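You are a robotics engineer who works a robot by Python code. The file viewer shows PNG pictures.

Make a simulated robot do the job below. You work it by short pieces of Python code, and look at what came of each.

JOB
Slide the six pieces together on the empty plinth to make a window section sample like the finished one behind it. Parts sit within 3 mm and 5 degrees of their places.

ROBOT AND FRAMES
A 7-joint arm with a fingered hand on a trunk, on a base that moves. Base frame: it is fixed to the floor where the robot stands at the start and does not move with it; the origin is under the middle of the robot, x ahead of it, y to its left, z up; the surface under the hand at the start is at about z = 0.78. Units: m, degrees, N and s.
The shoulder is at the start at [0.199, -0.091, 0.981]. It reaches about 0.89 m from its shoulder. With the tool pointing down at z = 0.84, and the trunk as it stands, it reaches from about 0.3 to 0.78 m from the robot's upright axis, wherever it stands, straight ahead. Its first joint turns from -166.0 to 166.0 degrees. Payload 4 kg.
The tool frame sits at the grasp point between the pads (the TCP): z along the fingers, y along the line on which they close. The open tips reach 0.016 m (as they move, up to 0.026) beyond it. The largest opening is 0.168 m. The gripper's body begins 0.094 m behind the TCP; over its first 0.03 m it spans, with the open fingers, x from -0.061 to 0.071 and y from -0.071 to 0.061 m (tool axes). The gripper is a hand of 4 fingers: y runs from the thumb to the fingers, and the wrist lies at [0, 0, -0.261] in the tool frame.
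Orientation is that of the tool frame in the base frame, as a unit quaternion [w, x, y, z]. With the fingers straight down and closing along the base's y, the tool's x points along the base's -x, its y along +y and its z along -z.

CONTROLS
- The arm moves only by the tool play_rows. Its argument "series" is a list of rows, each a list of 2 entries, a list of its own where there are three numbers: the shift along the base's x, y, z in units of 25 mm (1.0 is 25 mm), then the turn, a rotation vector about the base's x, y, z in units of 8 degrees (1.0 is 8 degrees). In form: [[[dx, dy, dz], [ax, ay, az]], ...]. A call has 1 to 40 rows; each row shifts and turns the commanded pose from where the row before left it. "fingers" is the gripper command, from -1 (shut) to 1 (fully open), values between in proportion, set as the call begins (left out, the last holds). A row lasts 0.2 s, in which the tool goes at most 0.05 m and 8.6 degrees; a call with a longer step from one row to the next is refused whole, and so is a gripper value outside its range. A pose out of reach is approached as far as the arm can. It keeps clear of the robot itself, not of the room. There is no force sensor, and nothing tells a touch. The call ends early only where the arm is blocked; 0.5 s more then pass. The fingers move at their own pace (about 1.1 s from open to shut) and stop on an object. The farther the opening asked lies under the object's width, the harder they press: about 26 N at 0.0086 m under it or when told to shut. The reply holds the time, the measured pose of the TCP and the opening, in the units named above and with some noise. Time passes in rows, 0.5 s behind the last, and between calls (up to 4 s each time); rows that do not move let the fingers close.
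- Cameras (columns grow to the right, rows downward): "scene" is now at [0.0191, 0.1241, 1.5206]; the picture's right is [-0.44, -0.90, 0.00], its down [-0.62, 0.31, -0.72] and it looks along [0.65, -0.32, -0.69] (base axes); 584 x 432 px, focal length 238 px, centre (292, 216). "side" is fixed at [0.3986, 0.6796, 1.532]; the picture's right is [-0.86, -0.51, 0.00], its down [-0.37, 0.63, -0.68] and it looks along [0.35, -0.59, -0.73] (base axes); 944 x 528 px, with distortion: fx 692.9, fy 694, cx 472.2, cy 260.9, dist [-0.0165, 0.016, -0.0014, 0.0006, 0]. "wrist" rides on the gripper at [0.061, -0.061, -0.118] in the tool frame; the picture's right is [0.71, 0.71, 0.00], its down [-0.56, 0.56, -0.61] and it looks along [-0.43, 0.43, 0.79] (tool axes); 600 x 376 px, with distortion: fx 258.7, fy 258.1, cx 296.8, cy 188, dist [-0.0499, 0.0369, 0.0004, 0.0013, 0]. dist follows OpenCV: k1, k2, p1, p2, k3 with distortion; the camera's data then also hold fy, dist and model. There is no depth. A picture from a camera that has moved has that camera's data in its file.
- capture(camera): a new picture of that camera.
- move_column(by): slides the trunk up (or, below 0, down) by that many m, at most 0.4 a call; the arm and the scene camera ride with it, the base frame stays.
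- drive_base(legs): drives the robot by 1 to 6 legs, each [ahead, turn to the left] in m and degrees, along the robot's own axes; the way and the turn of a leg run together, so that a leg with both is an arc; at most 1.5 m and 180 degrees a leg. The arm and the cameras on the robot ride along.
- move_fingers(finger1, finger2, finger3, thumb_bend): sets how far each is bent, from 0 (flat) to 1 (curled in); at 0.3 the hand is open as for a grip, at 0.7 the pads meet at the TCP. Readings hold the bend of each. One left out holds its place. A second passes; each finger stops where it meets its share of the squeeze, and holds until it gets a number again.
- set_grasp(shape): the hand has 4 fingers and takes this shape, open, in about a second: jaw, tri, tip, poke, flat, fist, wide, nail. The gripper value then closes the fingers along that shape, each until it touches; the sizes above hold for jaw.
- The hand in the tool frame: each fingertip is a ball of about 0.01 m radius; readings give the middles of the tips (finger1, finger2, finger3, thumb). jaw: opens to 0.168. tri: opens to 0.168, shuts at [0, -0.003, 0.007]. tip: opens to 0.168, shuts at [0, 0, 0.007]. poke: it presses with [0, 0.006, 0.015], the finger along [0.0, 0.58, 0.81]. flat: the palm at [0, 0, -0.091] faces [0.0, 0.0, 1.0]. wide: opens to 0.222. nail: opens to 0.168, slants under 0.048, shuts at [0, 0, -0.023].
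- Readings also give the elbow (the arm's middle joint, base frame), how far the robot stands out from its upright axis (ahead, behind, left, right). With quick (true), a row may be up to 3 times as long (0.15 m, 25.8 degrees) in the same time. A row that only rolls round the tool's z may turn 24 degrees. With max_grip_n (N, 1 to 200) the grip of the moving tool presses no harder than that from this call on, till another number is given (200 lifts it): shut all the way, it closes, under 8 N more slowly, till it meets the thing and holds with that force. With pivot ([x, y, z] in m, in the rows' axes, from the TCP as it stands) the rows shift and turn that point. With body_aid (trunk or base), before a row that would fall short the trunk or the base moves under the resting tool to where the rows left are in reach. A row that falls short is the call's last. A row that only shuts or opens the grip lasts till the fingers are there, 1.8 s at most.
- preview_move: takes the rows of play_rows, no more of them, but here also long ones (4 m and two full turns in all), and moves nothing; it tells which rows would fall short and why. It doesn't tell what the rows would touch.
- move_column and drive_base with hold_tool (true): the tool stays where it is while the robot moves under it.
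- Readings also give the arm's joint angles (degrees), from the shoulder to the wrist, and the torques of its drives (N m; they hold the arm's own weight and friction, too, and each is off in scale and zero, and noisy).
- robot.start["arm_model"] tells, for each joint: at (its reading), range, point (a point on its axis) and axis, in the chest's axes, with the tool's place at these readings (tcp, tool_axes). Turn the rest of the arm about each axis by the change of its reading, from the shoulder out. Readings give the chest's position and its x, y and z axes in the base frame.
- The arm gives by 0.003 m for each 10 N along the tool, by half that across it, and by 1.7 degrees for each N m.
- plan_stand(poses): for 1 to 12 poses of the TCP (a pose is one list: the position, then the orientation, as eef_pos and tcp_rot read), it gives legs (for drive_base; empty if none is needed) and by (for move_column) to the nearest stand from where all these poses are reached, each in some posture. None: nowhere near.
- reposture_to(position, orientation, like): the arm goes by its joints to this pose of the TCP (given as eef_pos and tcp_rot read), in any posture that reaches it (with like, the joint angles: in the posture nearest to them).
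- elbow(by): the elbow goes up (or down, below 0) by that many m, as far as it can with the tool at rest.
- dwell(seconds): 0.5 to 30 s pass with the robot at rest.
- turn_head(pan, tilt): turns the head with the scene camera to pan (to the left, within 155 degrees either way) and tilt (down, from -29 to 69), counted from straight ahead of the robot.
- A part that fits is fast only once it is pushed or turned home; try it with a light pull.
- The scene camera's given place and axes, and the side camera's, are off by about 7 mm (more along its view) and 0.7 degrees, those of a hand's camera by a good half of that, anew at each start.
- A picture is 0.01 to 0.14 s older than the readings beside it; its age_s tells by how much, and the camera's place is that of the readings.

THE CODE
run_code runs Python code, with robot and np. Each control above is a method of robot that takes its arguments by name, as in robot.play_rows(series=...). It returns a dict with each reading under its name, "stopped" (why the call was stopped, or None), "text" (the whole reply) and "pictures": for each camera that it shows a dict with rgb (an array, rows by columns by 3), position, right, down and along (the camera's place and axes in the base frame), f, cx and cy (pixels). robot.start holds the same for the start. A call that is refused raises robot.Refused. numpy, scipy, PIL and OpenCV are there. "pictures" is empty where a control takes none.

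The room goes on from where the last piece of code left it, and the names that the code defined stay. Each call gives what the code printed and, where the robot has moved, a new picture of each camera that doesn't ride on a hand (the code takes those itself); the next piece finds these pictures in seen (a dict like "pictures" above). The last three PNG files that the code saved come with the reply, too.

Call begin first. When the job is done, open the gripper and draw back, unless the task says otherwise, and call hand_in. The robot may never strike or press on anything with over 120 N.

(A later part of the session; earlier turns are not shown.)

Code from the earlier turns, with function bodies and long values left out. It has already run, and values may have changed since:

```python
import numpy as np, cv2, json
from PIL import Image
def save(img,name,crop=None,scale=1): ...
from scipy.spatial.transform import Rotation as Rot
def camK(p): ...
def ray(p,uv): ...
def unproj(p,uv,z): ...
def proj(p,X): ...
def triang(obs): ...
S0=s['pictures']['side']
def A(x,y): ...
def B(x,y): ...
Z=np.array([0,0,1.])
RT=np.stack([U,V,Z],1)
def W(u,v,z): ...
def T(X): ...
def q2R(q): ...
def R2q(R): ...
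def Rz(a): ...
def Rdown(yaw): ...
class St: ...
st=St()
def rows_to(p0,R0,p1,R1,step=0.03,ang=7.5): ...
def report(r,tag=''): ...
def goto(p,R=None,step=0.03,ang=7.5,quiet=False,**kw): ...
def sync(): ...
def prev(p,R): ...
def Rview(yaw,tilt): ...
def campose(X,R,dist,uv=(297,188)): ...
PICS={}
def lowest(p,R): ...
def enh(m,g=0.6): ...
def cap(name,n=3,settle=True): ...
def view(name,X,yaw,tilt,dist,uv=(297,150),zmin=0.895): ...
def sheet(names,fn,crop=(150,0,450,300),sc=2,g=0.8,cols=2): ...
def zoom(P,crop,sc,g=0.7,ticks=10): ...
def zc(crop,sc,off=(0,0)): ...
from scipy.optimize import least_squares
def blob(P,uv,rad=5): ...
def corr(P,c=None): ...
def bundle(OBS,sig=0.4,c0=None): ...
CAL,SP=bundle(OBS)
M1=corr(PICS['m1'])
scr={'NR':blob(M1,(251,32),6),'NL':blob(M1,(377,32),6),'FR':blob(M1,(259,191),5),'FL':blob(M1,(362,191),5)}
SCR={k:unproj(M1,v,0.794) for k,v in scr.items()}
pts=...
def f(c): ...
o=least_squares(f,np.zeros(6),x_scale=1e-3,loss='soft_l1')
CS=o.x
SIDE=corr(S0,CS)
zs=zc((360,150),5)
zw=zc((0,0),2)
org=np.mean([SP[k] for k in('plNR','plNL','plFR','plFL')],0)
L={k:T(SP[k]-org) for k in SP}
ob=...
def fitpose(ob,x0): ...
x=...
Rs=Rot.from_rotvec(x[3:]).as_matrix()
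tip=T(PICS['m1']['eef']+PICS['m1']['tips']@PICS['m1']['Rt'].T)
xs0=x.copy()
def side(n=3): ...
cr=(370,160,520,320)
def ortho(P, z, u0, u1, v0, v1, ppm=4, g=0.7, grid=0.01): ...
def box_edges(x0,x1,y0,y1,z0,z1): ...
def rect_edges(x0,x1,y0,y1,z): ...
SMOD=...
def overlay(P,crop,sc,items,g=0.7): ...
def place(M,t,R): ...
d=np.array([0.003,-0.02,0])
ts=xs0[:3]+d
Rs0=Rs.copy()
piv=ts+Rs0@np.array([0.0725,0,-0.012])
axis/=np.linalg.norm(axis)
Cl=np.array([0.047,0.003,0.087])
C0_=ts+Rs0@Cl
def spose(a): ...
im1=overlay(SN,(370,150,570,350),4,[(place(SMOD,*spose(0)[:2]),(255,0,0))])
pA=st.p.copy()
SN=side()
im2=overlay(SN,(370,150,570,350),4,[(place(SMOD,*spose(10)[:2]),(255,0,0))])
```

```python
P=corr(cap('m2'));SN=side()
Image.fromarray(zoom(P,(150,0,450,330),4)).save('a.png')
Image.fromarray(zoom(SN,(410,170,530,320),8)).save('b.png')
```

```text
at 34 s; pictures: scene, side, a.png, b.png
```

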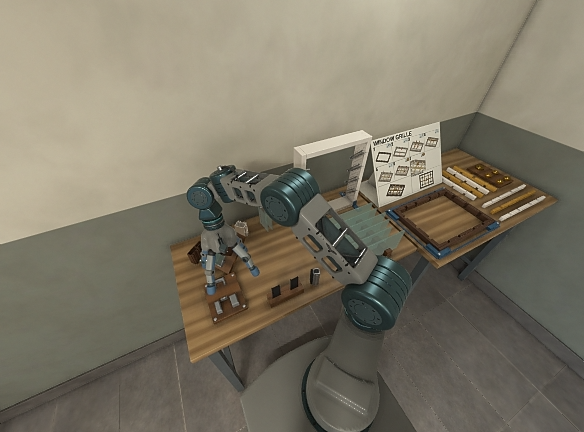

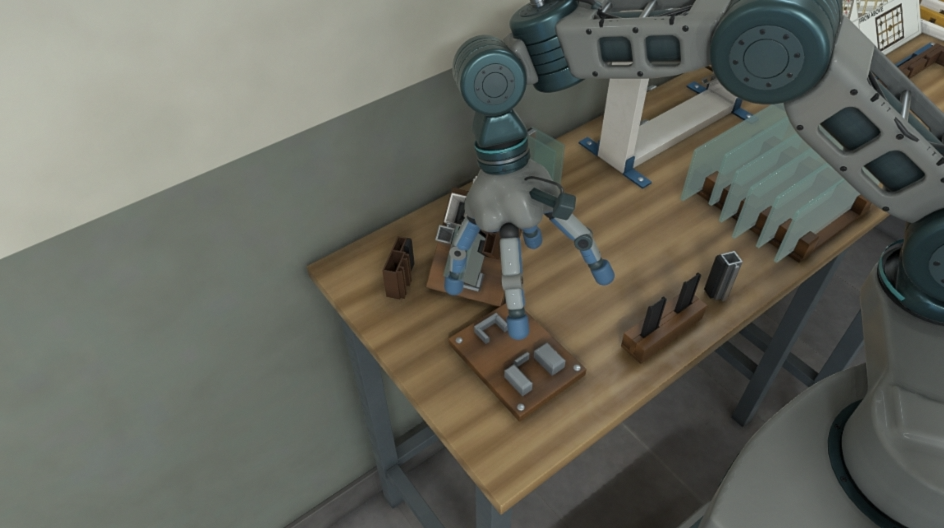

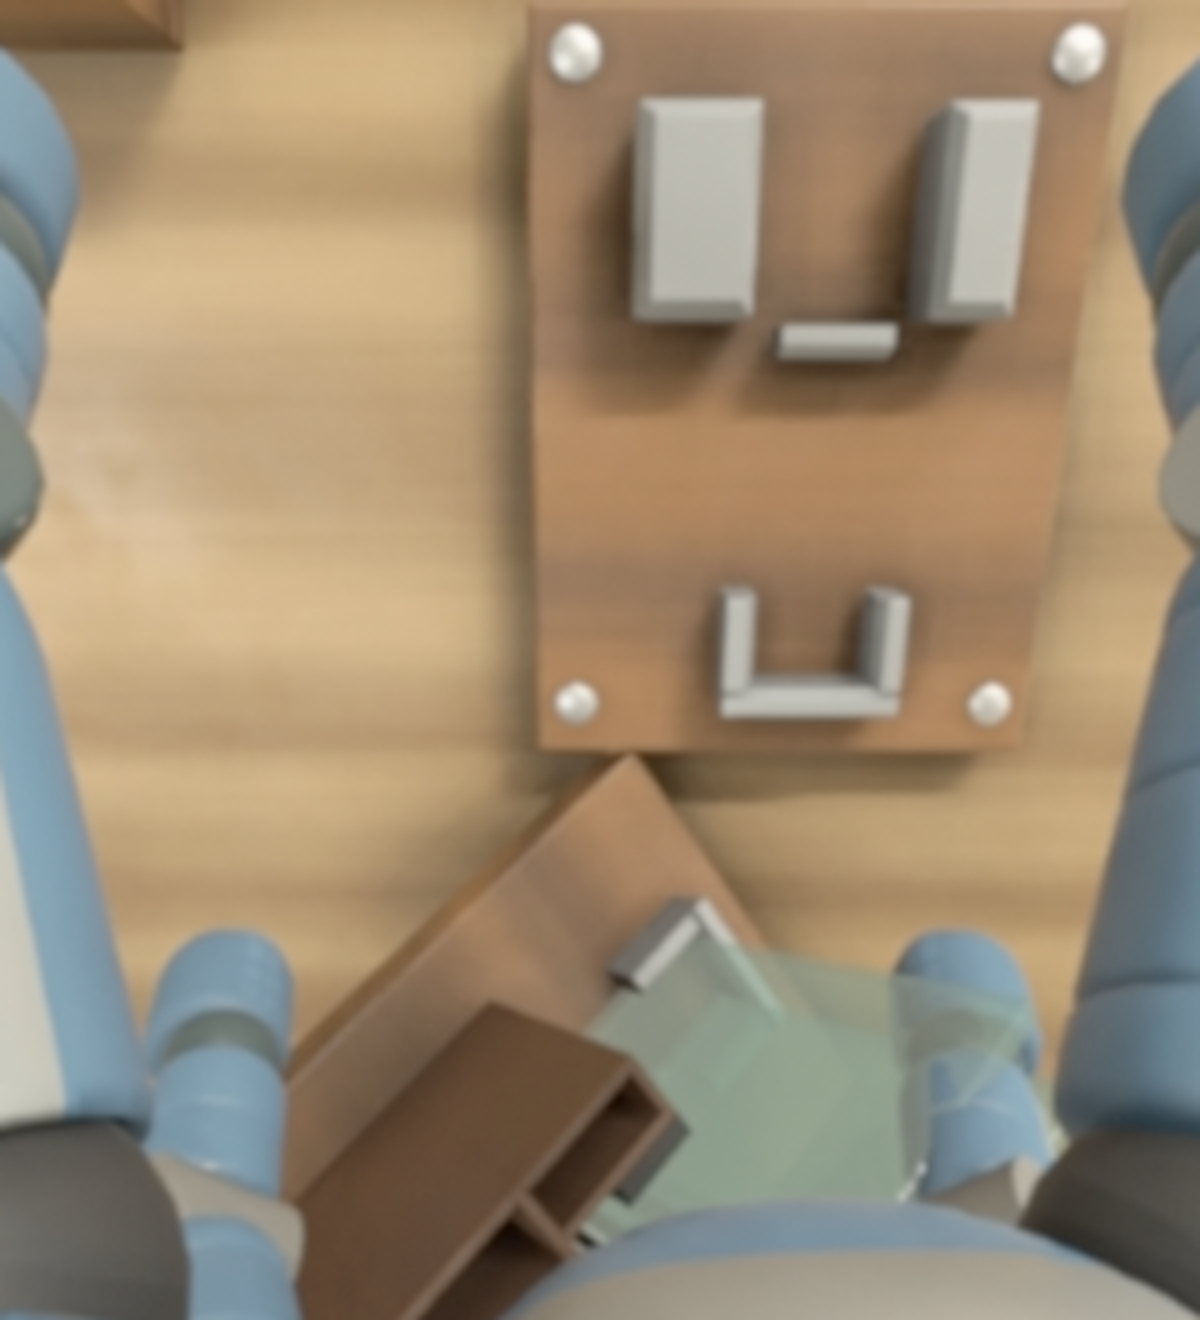

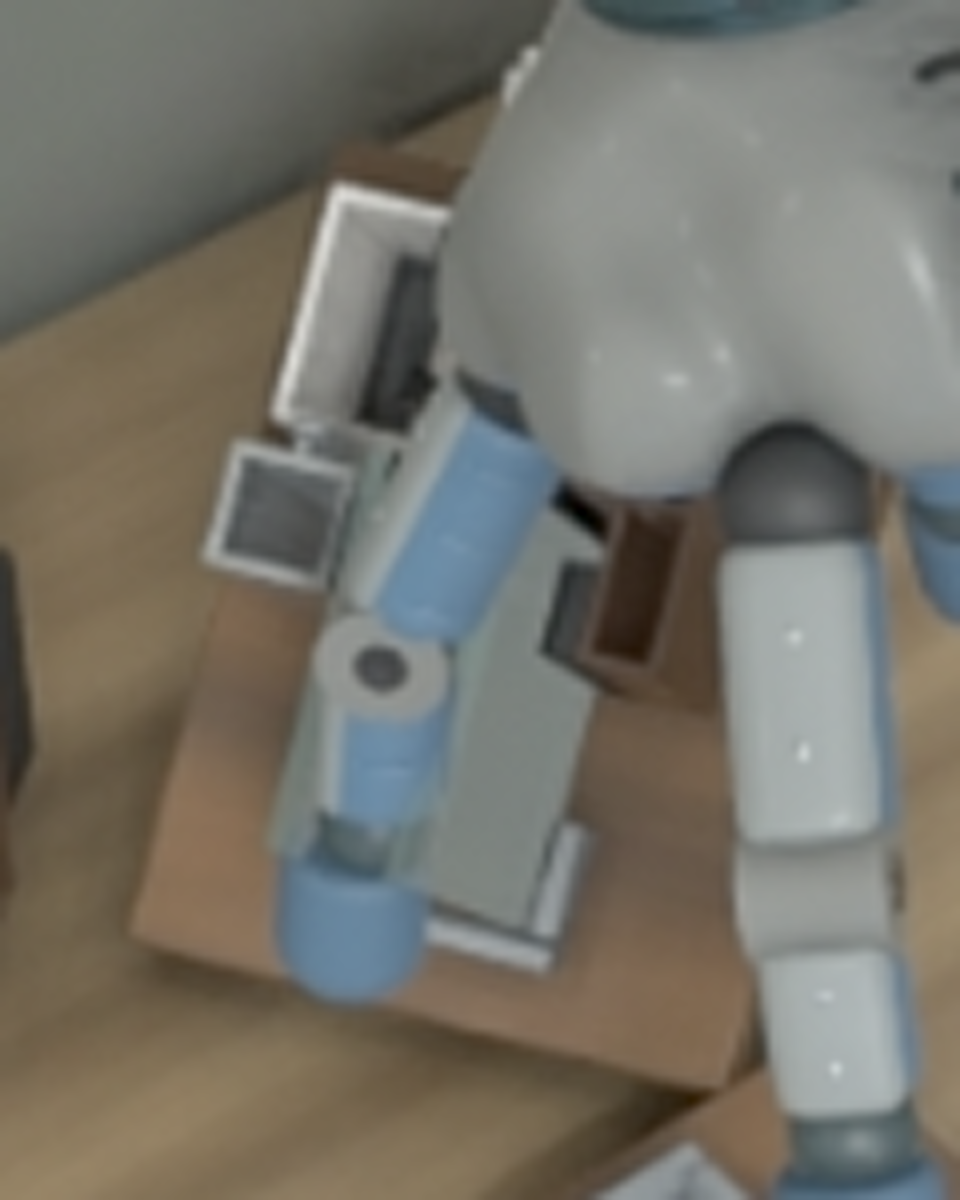

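```python
L['bFLb']=np.array([0.0116,0.037,0.0])
zs=zc((410,170),8);zw=zc((150,0),4)
ob=[(SN,'plNR',zs(340,140)),(SN,'plFR',zs(132,938)),(SN,'plFL',zs(718,1090)),(SN,'wNR',zs(332,182)),(SN,'wFR',zs(272,420)),(SN,'dNR',zs(234,438)),(SN,'dFR',zs(202,562)),(SN,'dFL',zs(328,590)),(SN,'bFL',zs(660,680)),(P,'plFL',zw(632,753)),(P,'bFL',zw(632,1056)),(P,'bFLb',zw(493,1003))]
def show_pose(x,P):
    Rs=Rot.from_rotvec(x[3:]).as_matrix();print(x[:3],Rot.from_matrix(Rs).as_euler('ZYX',degrees=True));print(Rs)
    for k in('plNR','plNL','plFR','plFL'): print('bottom',k,x[:3]+Rs@(np.array([*L[k][:2],-0.012])))
    tip=T(P['eef']+P['tips']@P['Rt'].T);print('tips world',tip,'\nin sample frame',(tip-x[:3])@Rs)
    return Rs
x=fitpose(ob,xs0);Rs=show_pose(x,P);xs1=x.copy()
```

```text
[-0.5  0.9 -0.5 -1.   1.  -0.5 -0.1  0.2 -0.2 -0.2  0.2 -0.2  0.1 -0.2 -0.2 -0.3 -0.4 -0.4 -0.2  0.4  0.3 -0.5 -0.1 -1. ]
[0.6442 0.3823 0.835 ] [125.1022  36.9144   0.2599]
[[-0.4598 -0.8197 -0.3417]
 [ 0.6541 -0.5728  0.494 ]
 [-0.6006  0.0036  0.7995]]
bottom plNR [0.7265 0.3598 0.8691]
bottom plNL [0.6353 0.2973 0.8688]
bottom plFR [0.6613 0.4552 0.7823]
bottom plFL [0.57   0.393  0.7817]
tips world [[0.4623 0.4549 0.8901]
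 [0.5872 0.455  0.8499]
 [0.5874 0.3241 0.8482]
 [0.4633 0.323  0.8896]] 
in sample frame [[ 0.0981  0.1077  0.142 ]
 [ 0.0648  0.0051  0.0673]
 [-0.0199  0.0798  0.0012]
 [ 0.0117  0.1824  0.0762]]
at 34 s; pictures: none, as the robot has not moved
```

```python
def setarc(x):
    global ts,Rs0,piv,axis,C0_,pA
    ts=x[:3].copy();Rs0=Rot.from_rotvec(x[3:]).as_matrix()
    piv=ts+Rs0@np.array([0.0725,0,-0.012]);axis=Rs0[:,1].copy();axis[2]=0;axis/=np.linalg.norm(axis)
    C0_=ts+Rs0@np.array([0.052,0.005,0.077]);pA=st.p.copy()
setarc(xs1)
for a in(5,10,14): goto(pA+RT@(spose(a)[2]-C0_),step=0.003)
P=corr(cap('m3'));SN=side()
it=[(place(SMOD,*spose(14)[:2]),(255,0,0))]
Image.fromarray(overlay(P,(150,100,450,330),4,it)).save('a.png')
Image.fromarray(overlay(SN,(410,160,540,320),7,it)).save('b.png');print(st.r['bend'])
```

```text
t 35.1 uvz [0.532  0.3835 0.8792] err mm [ 1.3 -0.6 -0.9] rot [0.2 0.4 0.1] w 0.1681 stop None
 t 36.0 uvz [0.536  0.3778 0.8813] err mm [ 0.9  0.1 -1. ] rot [0.1 0.3 0.1] w 0.1681 stop None
 t 37.1 uvz [0.5388 0.372  0.8835] err mm [ 0.1 -0.7 -0.1] rot [0.3 0.4 0.1] w 0.1681 stop None
[0.3, 0.29, 0.3, 0.3]
at 38 s; pictures: scene, side, a.png, b.png
```

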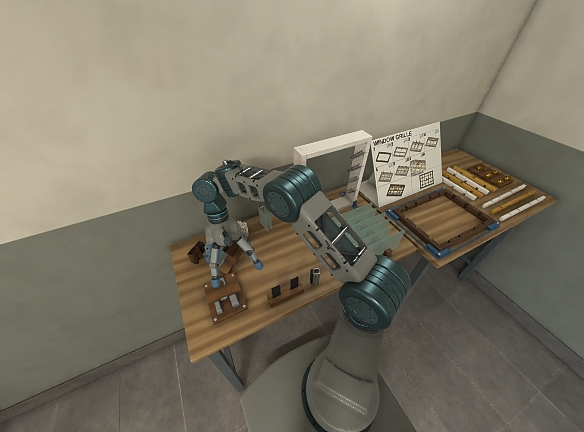

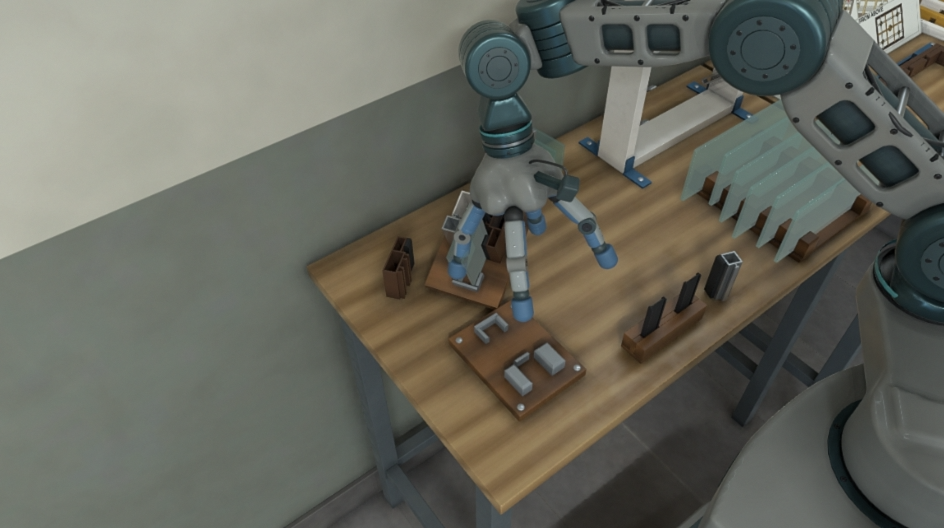

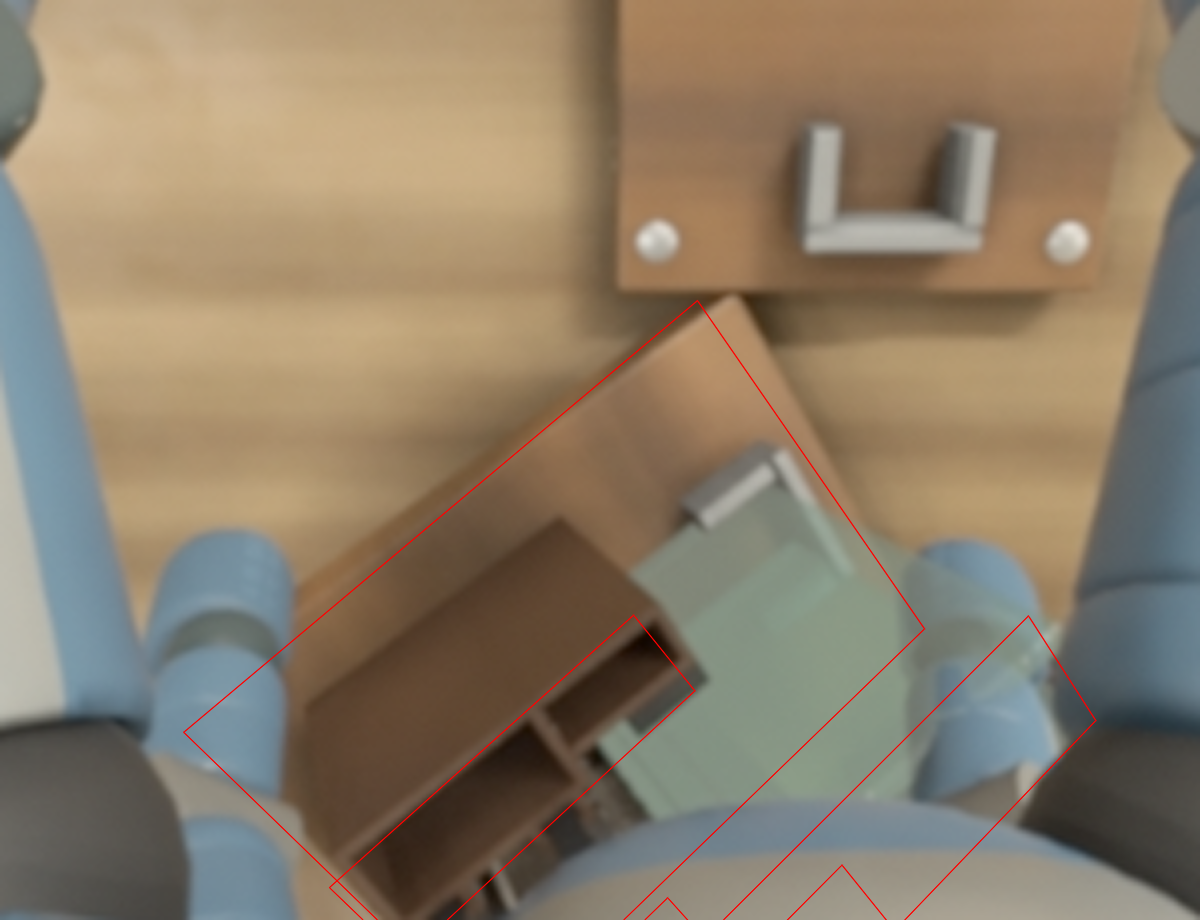

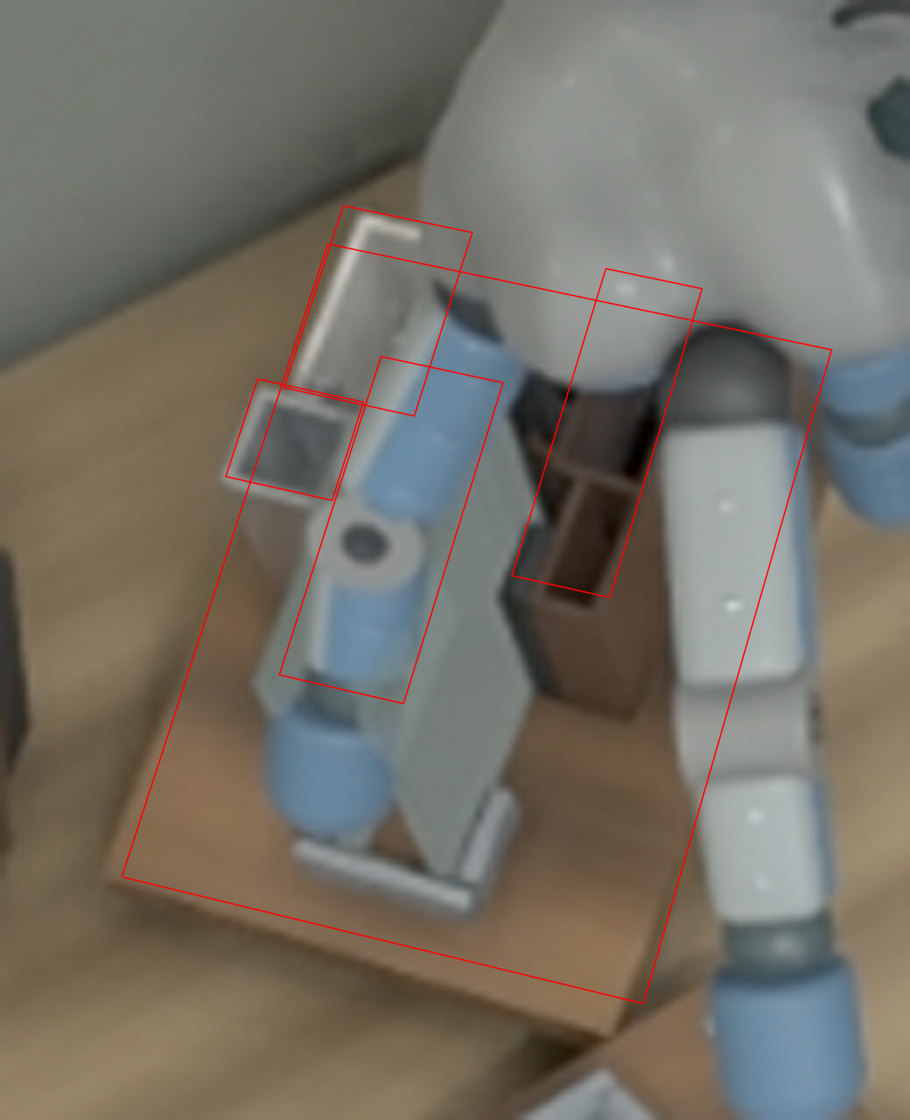

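```python
zs=zc((410,160),7);zw=zc((150,100),4)
L['bNLb']=np.array([-0.055,0.037,0.0])
ob=[(SN,'plFR',zs(106,870)),(SN,'plFL',zs(608,1026)),(SN,'wNR',zs(358,213)),(SN,'dNR',zs(260,387)),(SN,'dFR',zs(224,482)),(SN,'bFL',zs(596,615)),(SN,'bFLb',zs(632,720)),(P,'plFL',zw(736,292)),(P,'bFL',zw(655,605)),(P,'bFLb',zw(560,517)),(P,'bNL',zw(335,858))]
x=fitpose(ob,xs1);Rs=show_pose(x,P);xs2=x.copy()
```

```text
[-0.3 -0.3  1.3  0.1 -0.1 -0.1 -0.1 -1.1 -0.5 -0.9  0.3 -0.2  0.   0.6 -0.9  0.3  0.1 -0.   0.3 -0.7  0.6 -0.3]
[0.6477 0.3753 0.8203] [122.1464  21.5185   0.2765]
[[-0.495  -0.8476 -0.1911]
 [ 0.7877 -0.5306  0.3131]
 [-0.3668  0.0045  0.9303]]
bottom plNR [0.7323 0.343  0.8357]
bottom plNL [0.638  0.2853 0.8357]
bottom plFR [0.6621 0.4576 0.7827]
bottom plFL [0.5676 0.4003 0.7825]
tips world [[0.4741 0.4377 0.8968]
 [0.6007 0.4384 0.8564]
 [0.5988 0.3065 0.8551]
 [0.4748 0.3058 0.8968]] 
in sample frame [[ 0.1071  0.1144  0.1239]
 [ 0.0598  0.0065  0.0624]
 [-0.0427  0.0781  0.0202]
 [ 0.0028  0.1838  0.0825]]
at 38 s; pictures: none, as the robot has not moved
```

```python
setarc(xs2);RA=st.R.copy()
def arcpose(a):
    Rr=RT@Rot.from_rotvec(-axis*np.radians(a)).as_matrix()@RT.T;pv=RT@piv
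    return pv+Rr@(pA-pv),Rr@RA
p,R=arcpose(21.5);print(T(p),T(R[:,2]),prev(p,R))
for a in(4,8,12): goto(*arcpose(a),step=0.003,ang=1)
P=corr(cap('m4'));SN=side()
it=[(place(SMOD,*spose(12)[:2]),(255,0,0))]
Image.fromarray(overlay(P,(150,100,450,330),4,it)).save('a.png')
Image.fromarray(overlay(SN,(410,160,540,320),7,it)).save('b.png');print(st.r['bend'])
```

```text
[0.5581 0.3417 0.8739] [-0.4879  0.2858 -0.8248] every row is in reach
fingertips at the last pose, as now bent (base frame): [[0.614, 0.176, 0.92], [0.728, 0.148, 0.858], [0.675, 0.034, 0.817], [0.563, 0.063, 0.879]]
 t 39.0 uvz [0.5442 0.3661 0.8825] err mm [ 1.8 -0.6 -0.4] rot [ 0.3  0.5 -0. ] w 0.168 stop None
 t 40.2 uvz [0.5458 0.3608 0.8819] err mm [-0.3  0.   0.3] rot [0.3 0.3 0.1] w 0.168 stop None
 t 41.4 uvz [0.5513 0.3565 0.8795] err mm [ 1.6  1.5 -0.4] rot [ 0.1  0.4 -0.1] w 0.1681 stop None
[0.3, 0.3, 0.3, 0.3]
at 42 s; pictures: scene, side, a.png, b.png
```

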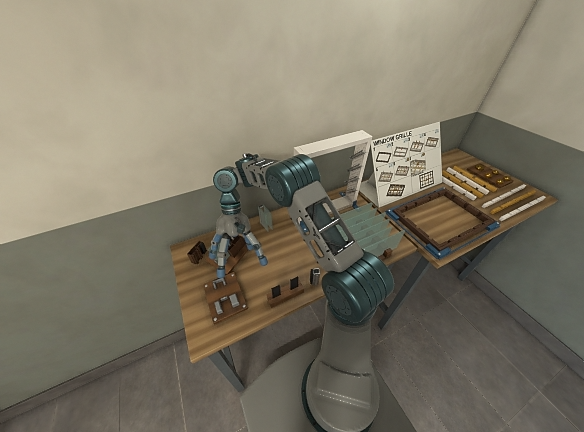

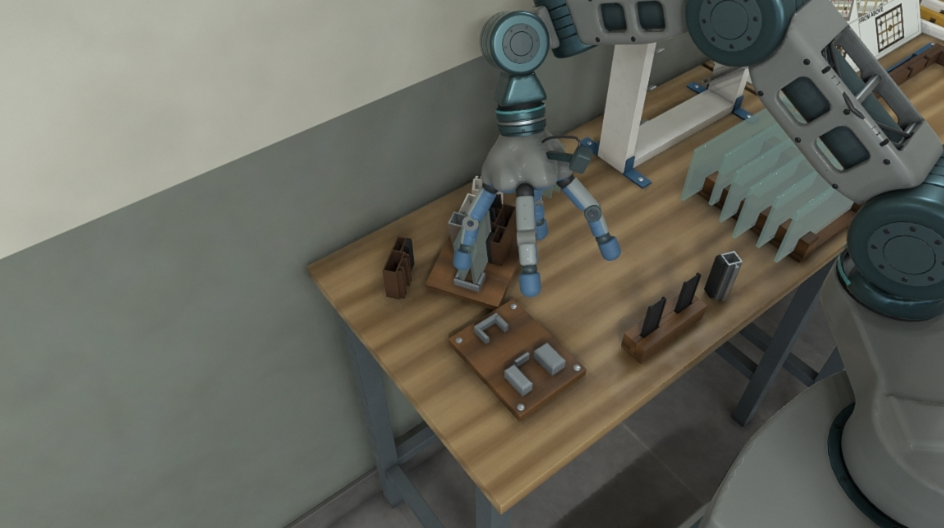

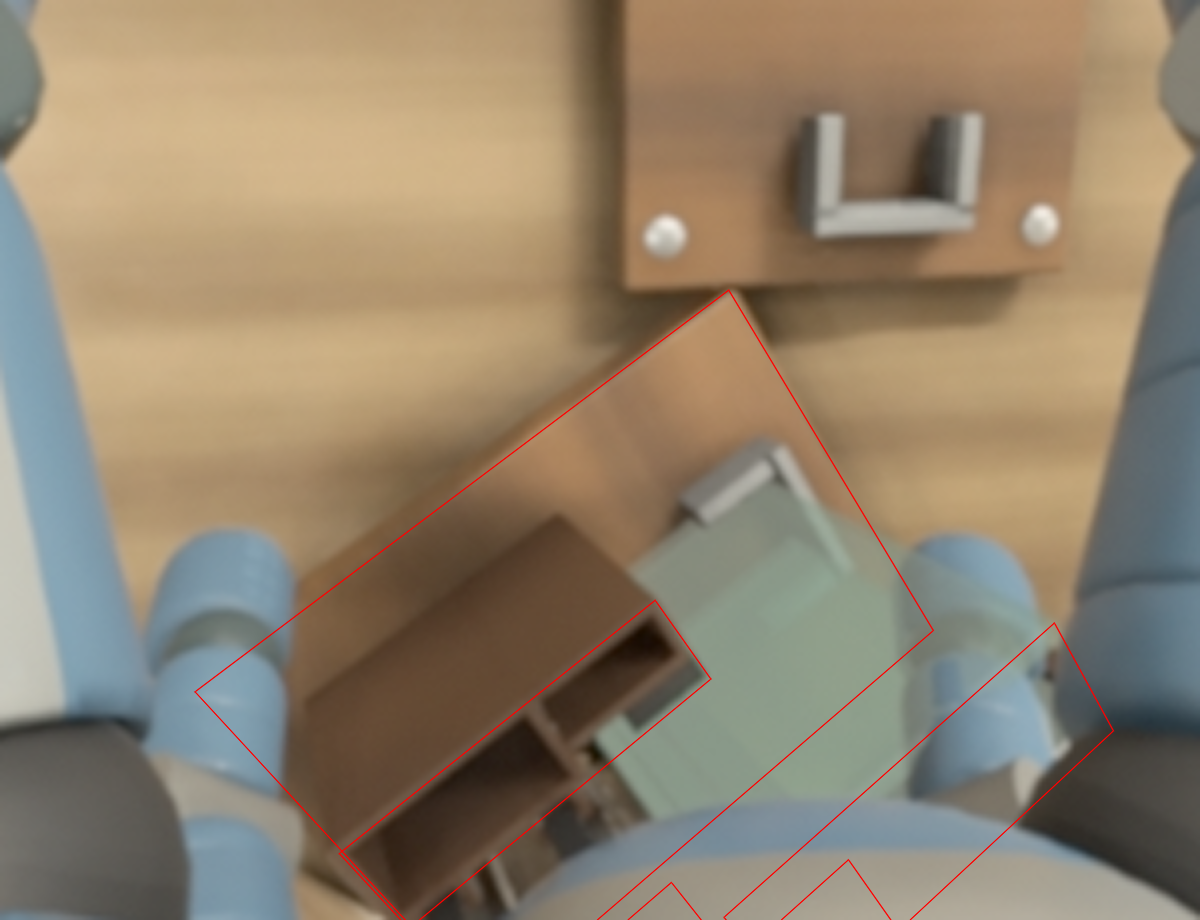

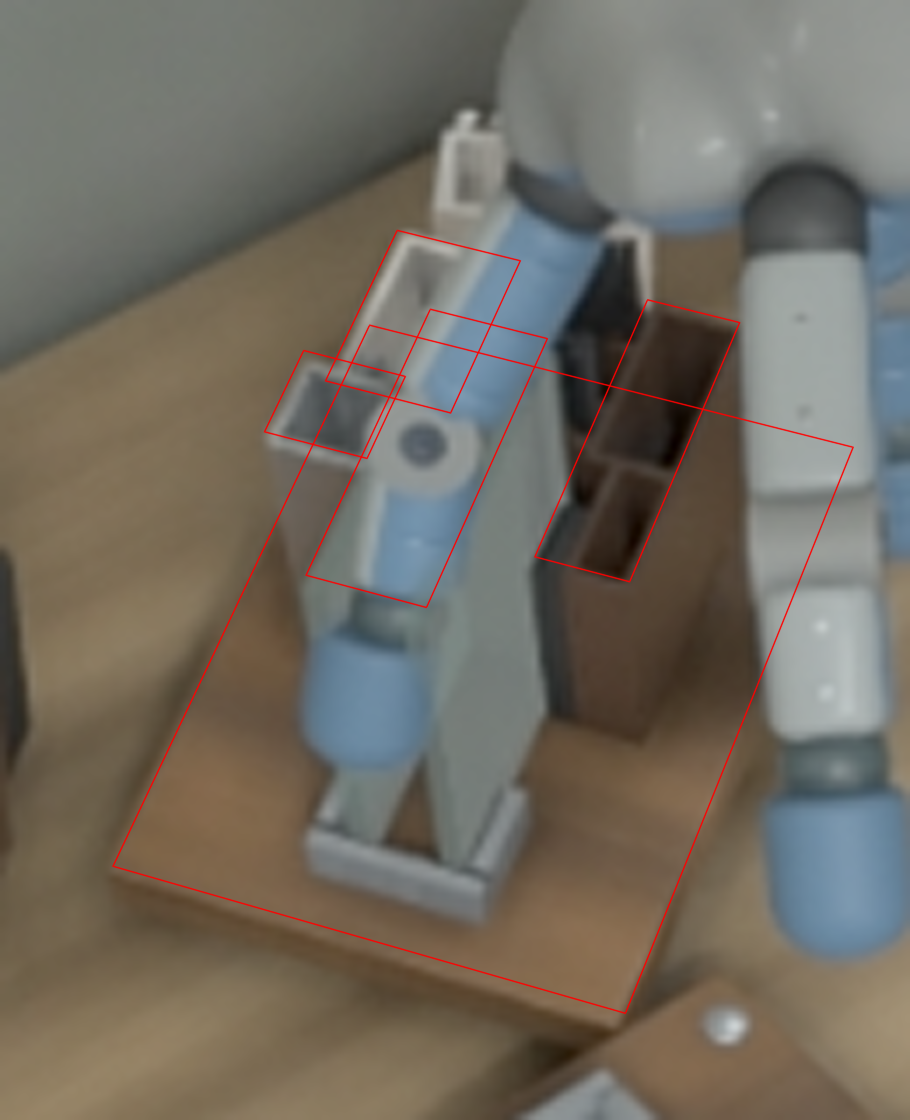

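```python
for a in(15,18,20,22): goto(*arcpose(a),step=0.002,ang=0.7)
tf,Rf,_=spose(21.5)
it=[(place(SMOD,tf,Rf),(255,0,0))]
SN=side();i1=overlay(SN,(410,160,540,320),6,it)
ex=Rf[:,0].copy();ex[2]=0
goto(st.p+RT@(ex*0.008+Z*0.001),step=0.001)
P=corr(cap('m5'));SN=side()
Image.fromarray(overlay(P,(150,100,450,330),4,it)).save('a.png')
Image.fromarray(np.hstack([i1,overlay(SN,(410,160,540,320),6,it)])).save('b.png');print(st.r['bend'])
```

```text
t 43.4 uvz [0.5532 0.3502 0.8784] err mm [ 0.8 -0.5  0.1] rot [ 0.1  0.4 -0.1] w 0.168 stop None
 t 44.7 uvz [0.5564 0.346  0.8748] err mm [ 1.4 -0.5 -1.6] rot [ 0.2  0.4 -0.1] w 0.168 stop None
 t 45.7 uvz [0.5591 0.3437 0.8738] err mm [ 2.3 -0.  -1.2] rot [ 0.1  0.3 -0. ] w 0.1681 stop None
 t 46.9 uvz [0.56   0.34   0.8726] err mm [ 1.5 -1.1 -0.9] rot [ 0.1  0.4 -0.2] w 0.1681 stop None
 t 49.0 uvz [0.5556 0.3471 0.8737] err mm [ 1.4 -0.7 -0.8] rot [-0.3  0.3 -0.3] w 0.1681 stop None
[0.3, 0.29, 0.3, 0.3]
at 50 s; pictures: scene, side, a.png, b.png
```

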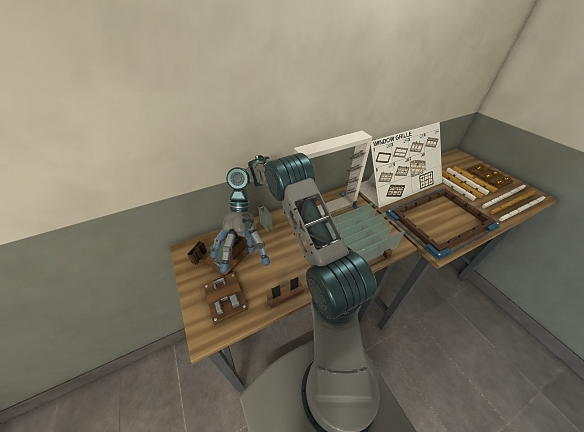

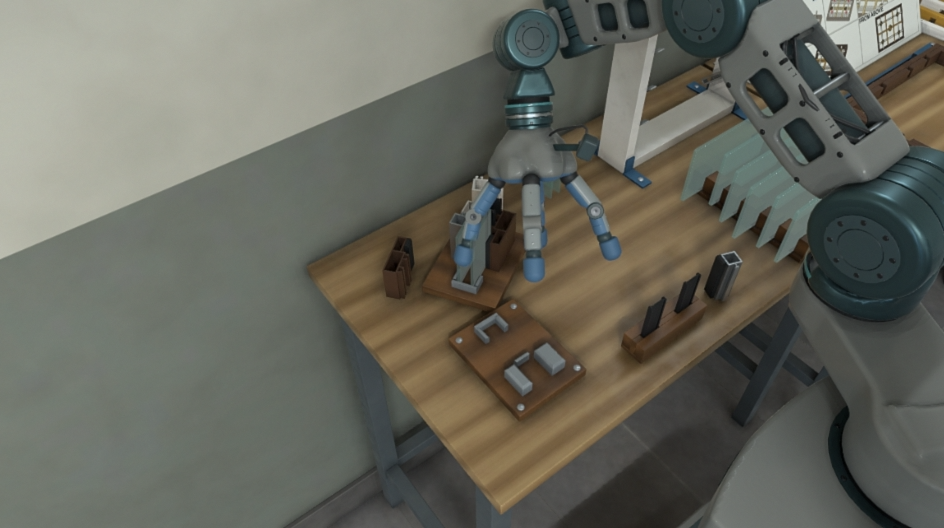

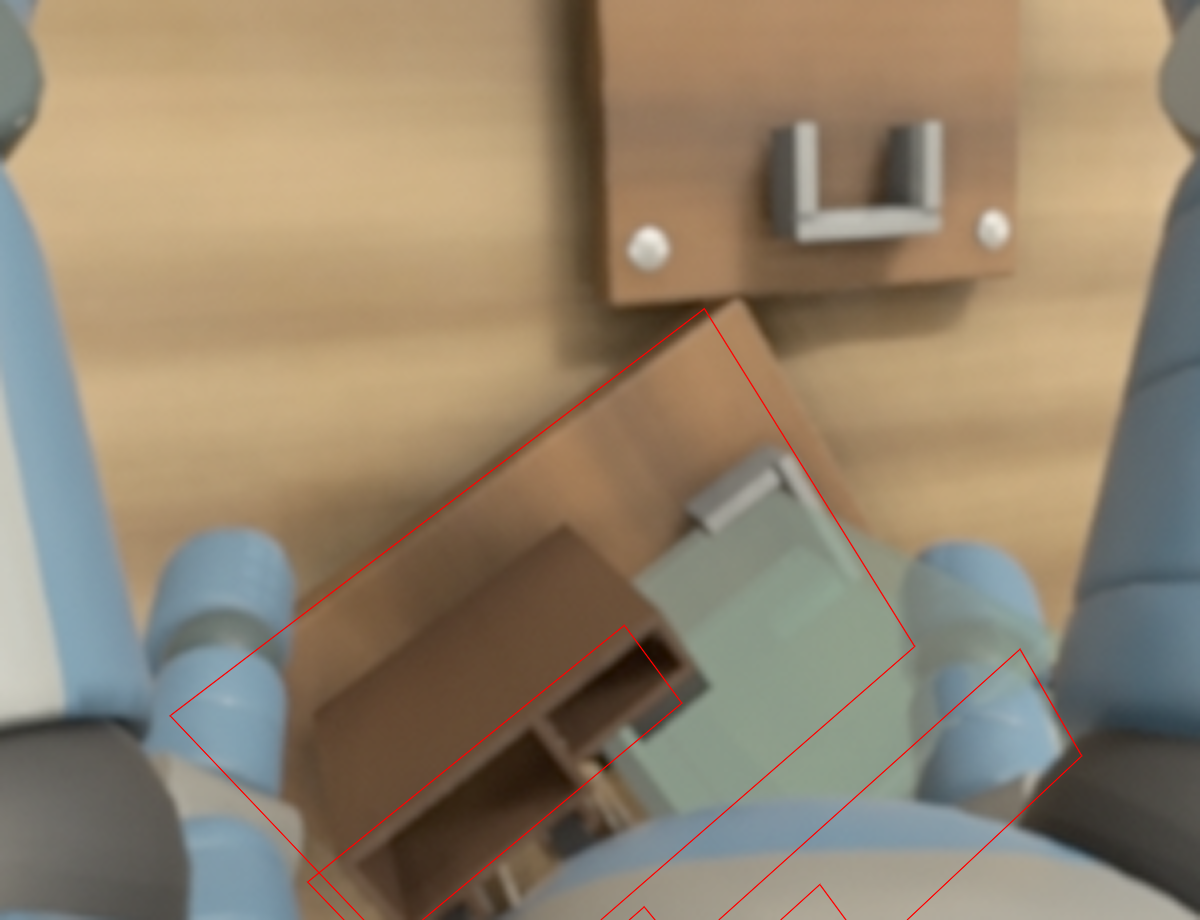

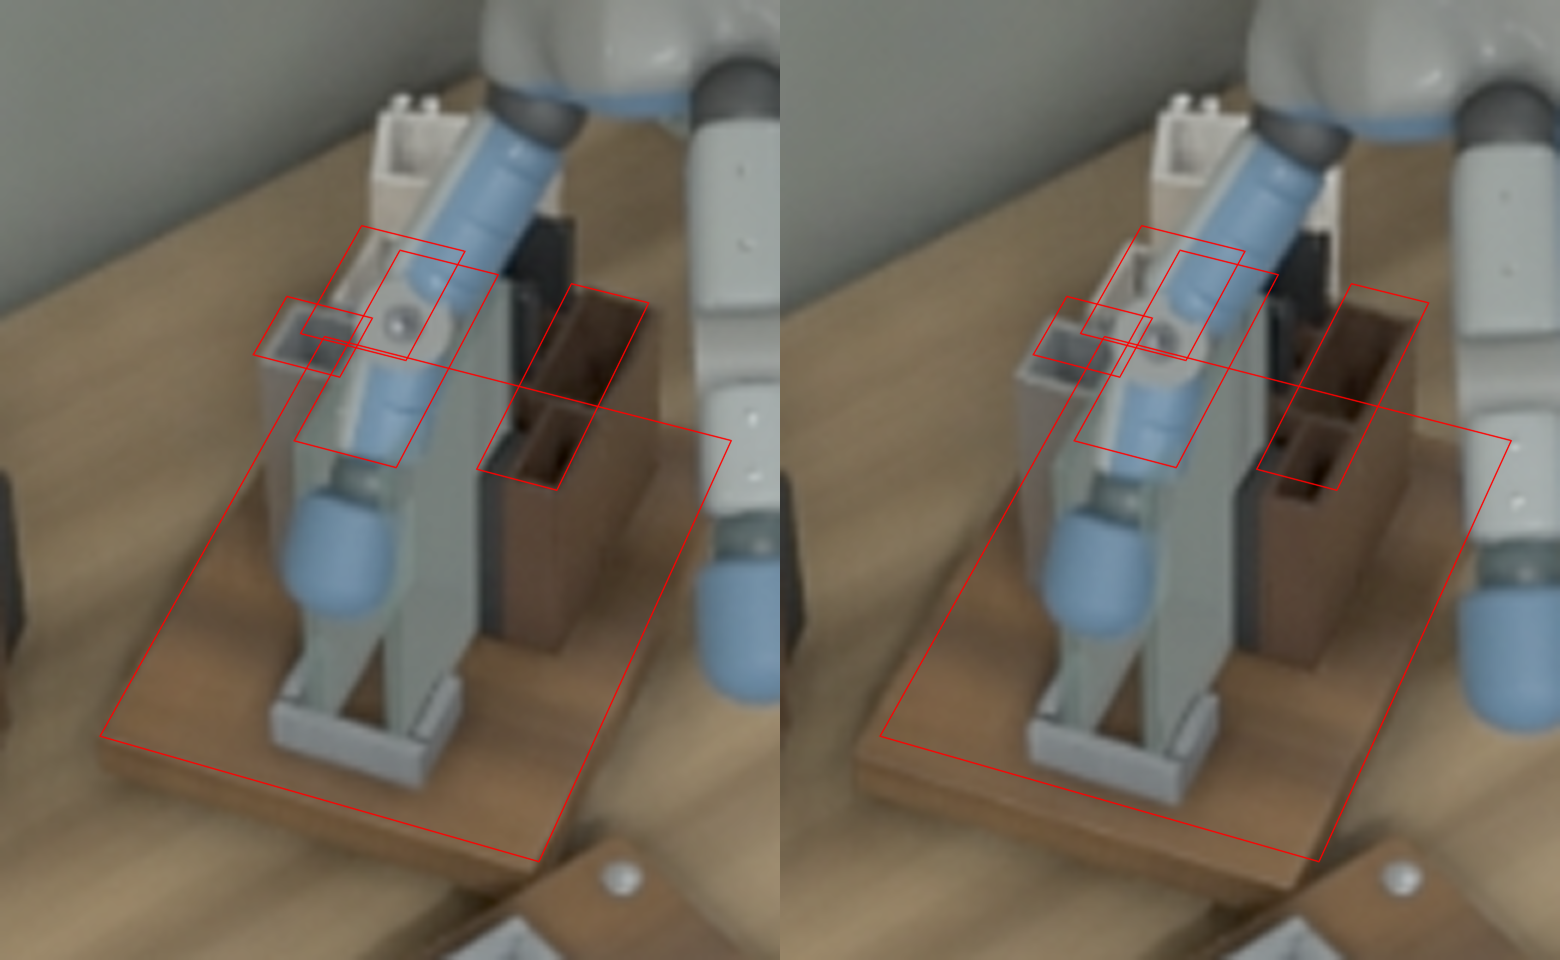

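```python
def spose2(u,v,yaw): return np.array([u,v,0.7934]),Rz(yaw)
zs=zc((410,160),6,(780,0));zw=zc((150,100),4)
ob=[(SN,'plFR',zs(858,754)),(SN,'plFL',zs(1291,884)),(SN,'dFR',zs(1017,372)),(SN,'bFL',zs(1316,506)),(SN,'bFLb',zs(1312,666)),(P,'plFL',zw(738,296)),(P,'bFL',zw(657,612)),(P,'bFLb',zw(566,523)),(P,'bNL',zw(345,866))]
x=fitpose(ob,np.r_[tf,Rot.from_matrix(Rf).as_rotvec()]);Rs=show_pose(x,P);xs3=x.copy()
def rot_about(pt,ax,a,p0,R0):
    Rr=Rot.from_rotvec(np.array(ax)*np.radians(a)).as_matrix();return pt+Rr@(p0-pt),Rr@R0
tip2=st.p+st.R@np.array(st.r['fingertips'][1]);ay=RT@np.array([Rs[0,1],Rs[1,1],0]);ay/=np.linalg.norm(ay)
pA=st.p.copy();RA=st.R.copy()
it=[(place(SMOD,x[:3],Rs),(255,0,0))]
ims=[]
for a in(5,10):
    p,R=rot_about(tip2,ay,a,pA,RA);goto(p-Z*0.0002*a,R,step=0.003,ang=0.8)
    SN=side();ims.append(overlay(SN,(410,160,540,320),6,it));print(st.r['bend'],st.r['joint torques'])
Image.fromarray(np.hstack(ims)).save('b.png')
```

```text
[-0.2 -1.3  1.3 -0.9 -0.8 -0.3  0.1  0.   0.2  1.  -0.8  0.6  0.1  0.2  0.2 -0.7  0.5 -0.4]
[0.6511 0.3747 0.7948] [122.861   -0.7733   0.0875]
[[-0.5426 -0.84    0.0086]
 [ 0.8399 -0.5426 -0.0105]
 [ 0.0135  0.0015  0.9999]]
bottom plNR [0.7364 0.3432 0.7817]
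bottom plNL [0.6429 0.2842 0.7819]
bottom plFR [0.6593 0.4653 0.7836]
bottom plFL [0.5656 0.4068 0.7838]
tips world [[0.4966 0.4038 0.9189]
 [0.6123 0.4198 0.8556]
 [0.6051 0.2951 0.8144]
 [0.4918 0.2785 0.8779]] 
in sample frame [[ 0.1099  0.1143  0.1225]
 [ 0.0598  0.0082  0.0601]
 [-0.0417  0.0819  0.0201]
 [ 0.0067  0.1861  0.0828]]
 t 51.3 uvz [0.5549 0.3488 0.8749] err mm [ 1.5 -0.3 -1.2] rot [ 0.4  0.6 -0.4] w 0.1678 stop None
[0.3, 0.3, 0.3, 0.3] [-0.36, -0.49, -18.75, -2.76, -1.16, 0.38, -0.13]
 t 53.1 uvz [0.5536 0.35   0.8769] err mm [ 1.2 -0.6 -0.7] rot [ 0.3  0.5 -0.3] w 0.1677 stop None
[0.3, 0.3, 0.3, 0.3] [-0.54, -0.2, -20.19, -3.71, -0.93, 0.28, -0.07]
at 53 s; pictures: scene, side, b.png
```

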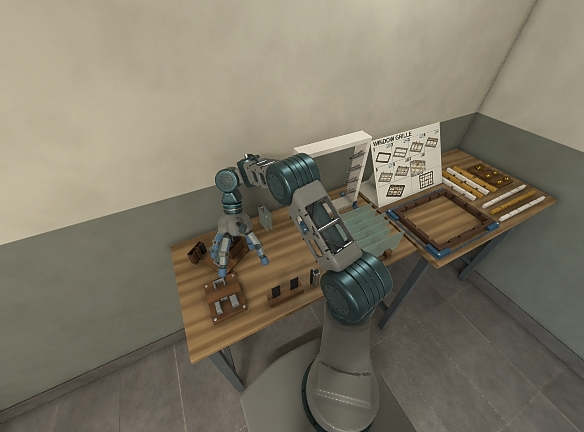

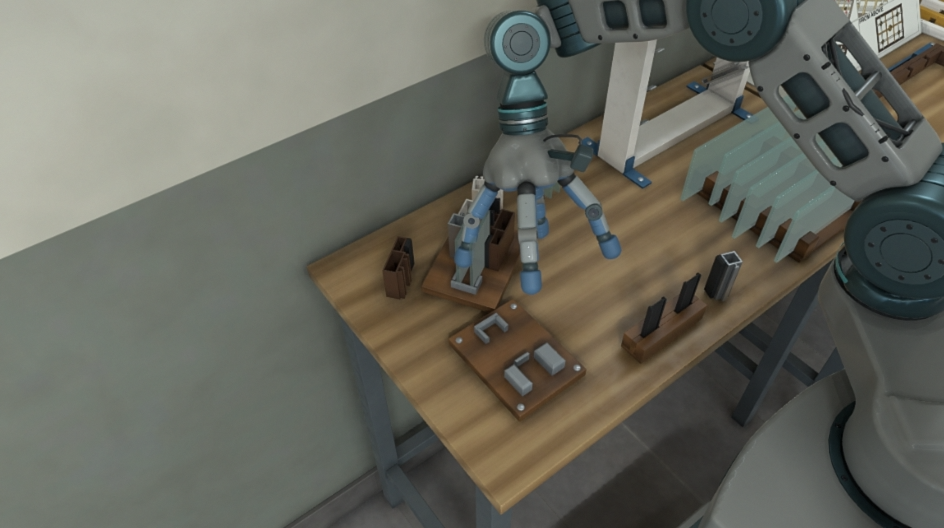

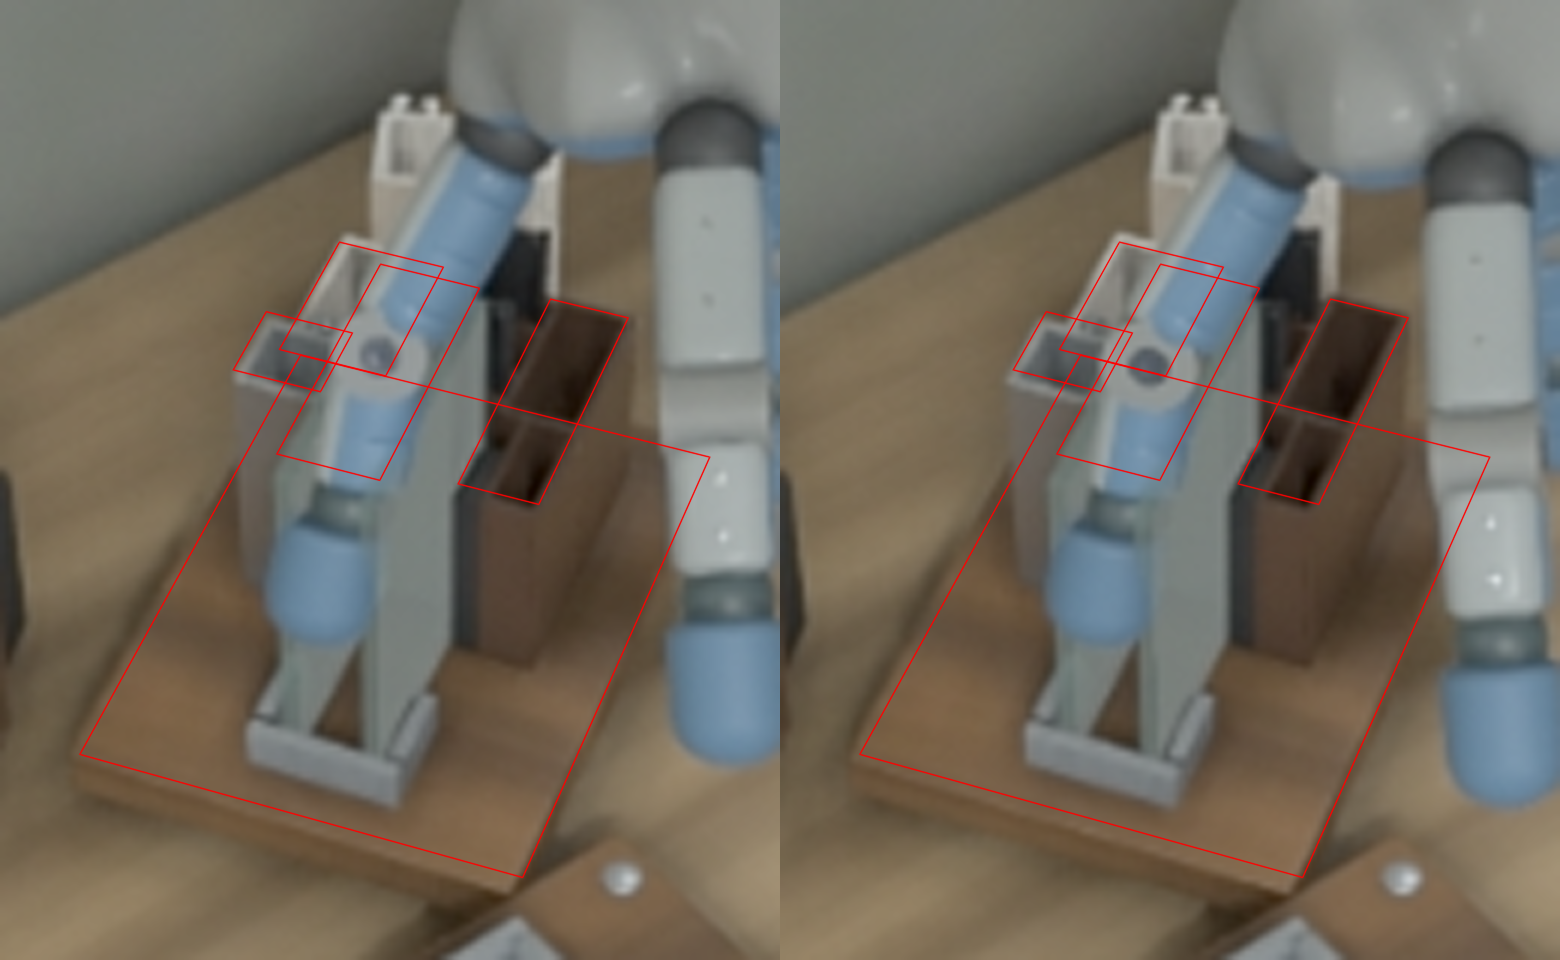

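```python
ims=[]
for a in(18,26):
    p,R=rot_about(tip2,ay,a,pA,RA);goto(p-Z*0.0002*a,R,step=0.003,ang=0.8)
    SN=side();ims.append(overlay(SN,(410,160,540,320),6,it));print(st.r['bend'],st.r['joint torques'])
Image.fromarray(np.hstack(ims)).save('b.png')
P=corr(cap('m6'));Image.fromarray(overlay(P,(150,100,450,330),4,it)).save('a.png')
```

```text
t 55.5 uvz [0.552  0.3516 0.8802] err mm [ 1.3 -1.8  0.7] rot [ 0.4  0.2 -0.2] w 0.1678 stop None
[0.3, 0.3, 0.3, 0.3] [-1.0, -0.68, -17.78, -3.37, -0.73, 0.8, -0.14]
 t 58.0 uvz [0.5512 0.3555 0.8807] err mm [ 2.6 -1.  -0.3] rot [ 0.6 -0.1 -0.1] w 0.1681 stop None
[0.3, 0.3, 0.3, 0.3] [-1.86, 0.11, -17.0, -3.09, -0.58, 0.95, -0.03]
at 59 s; pictures: scene, side, b.png, a.png
```

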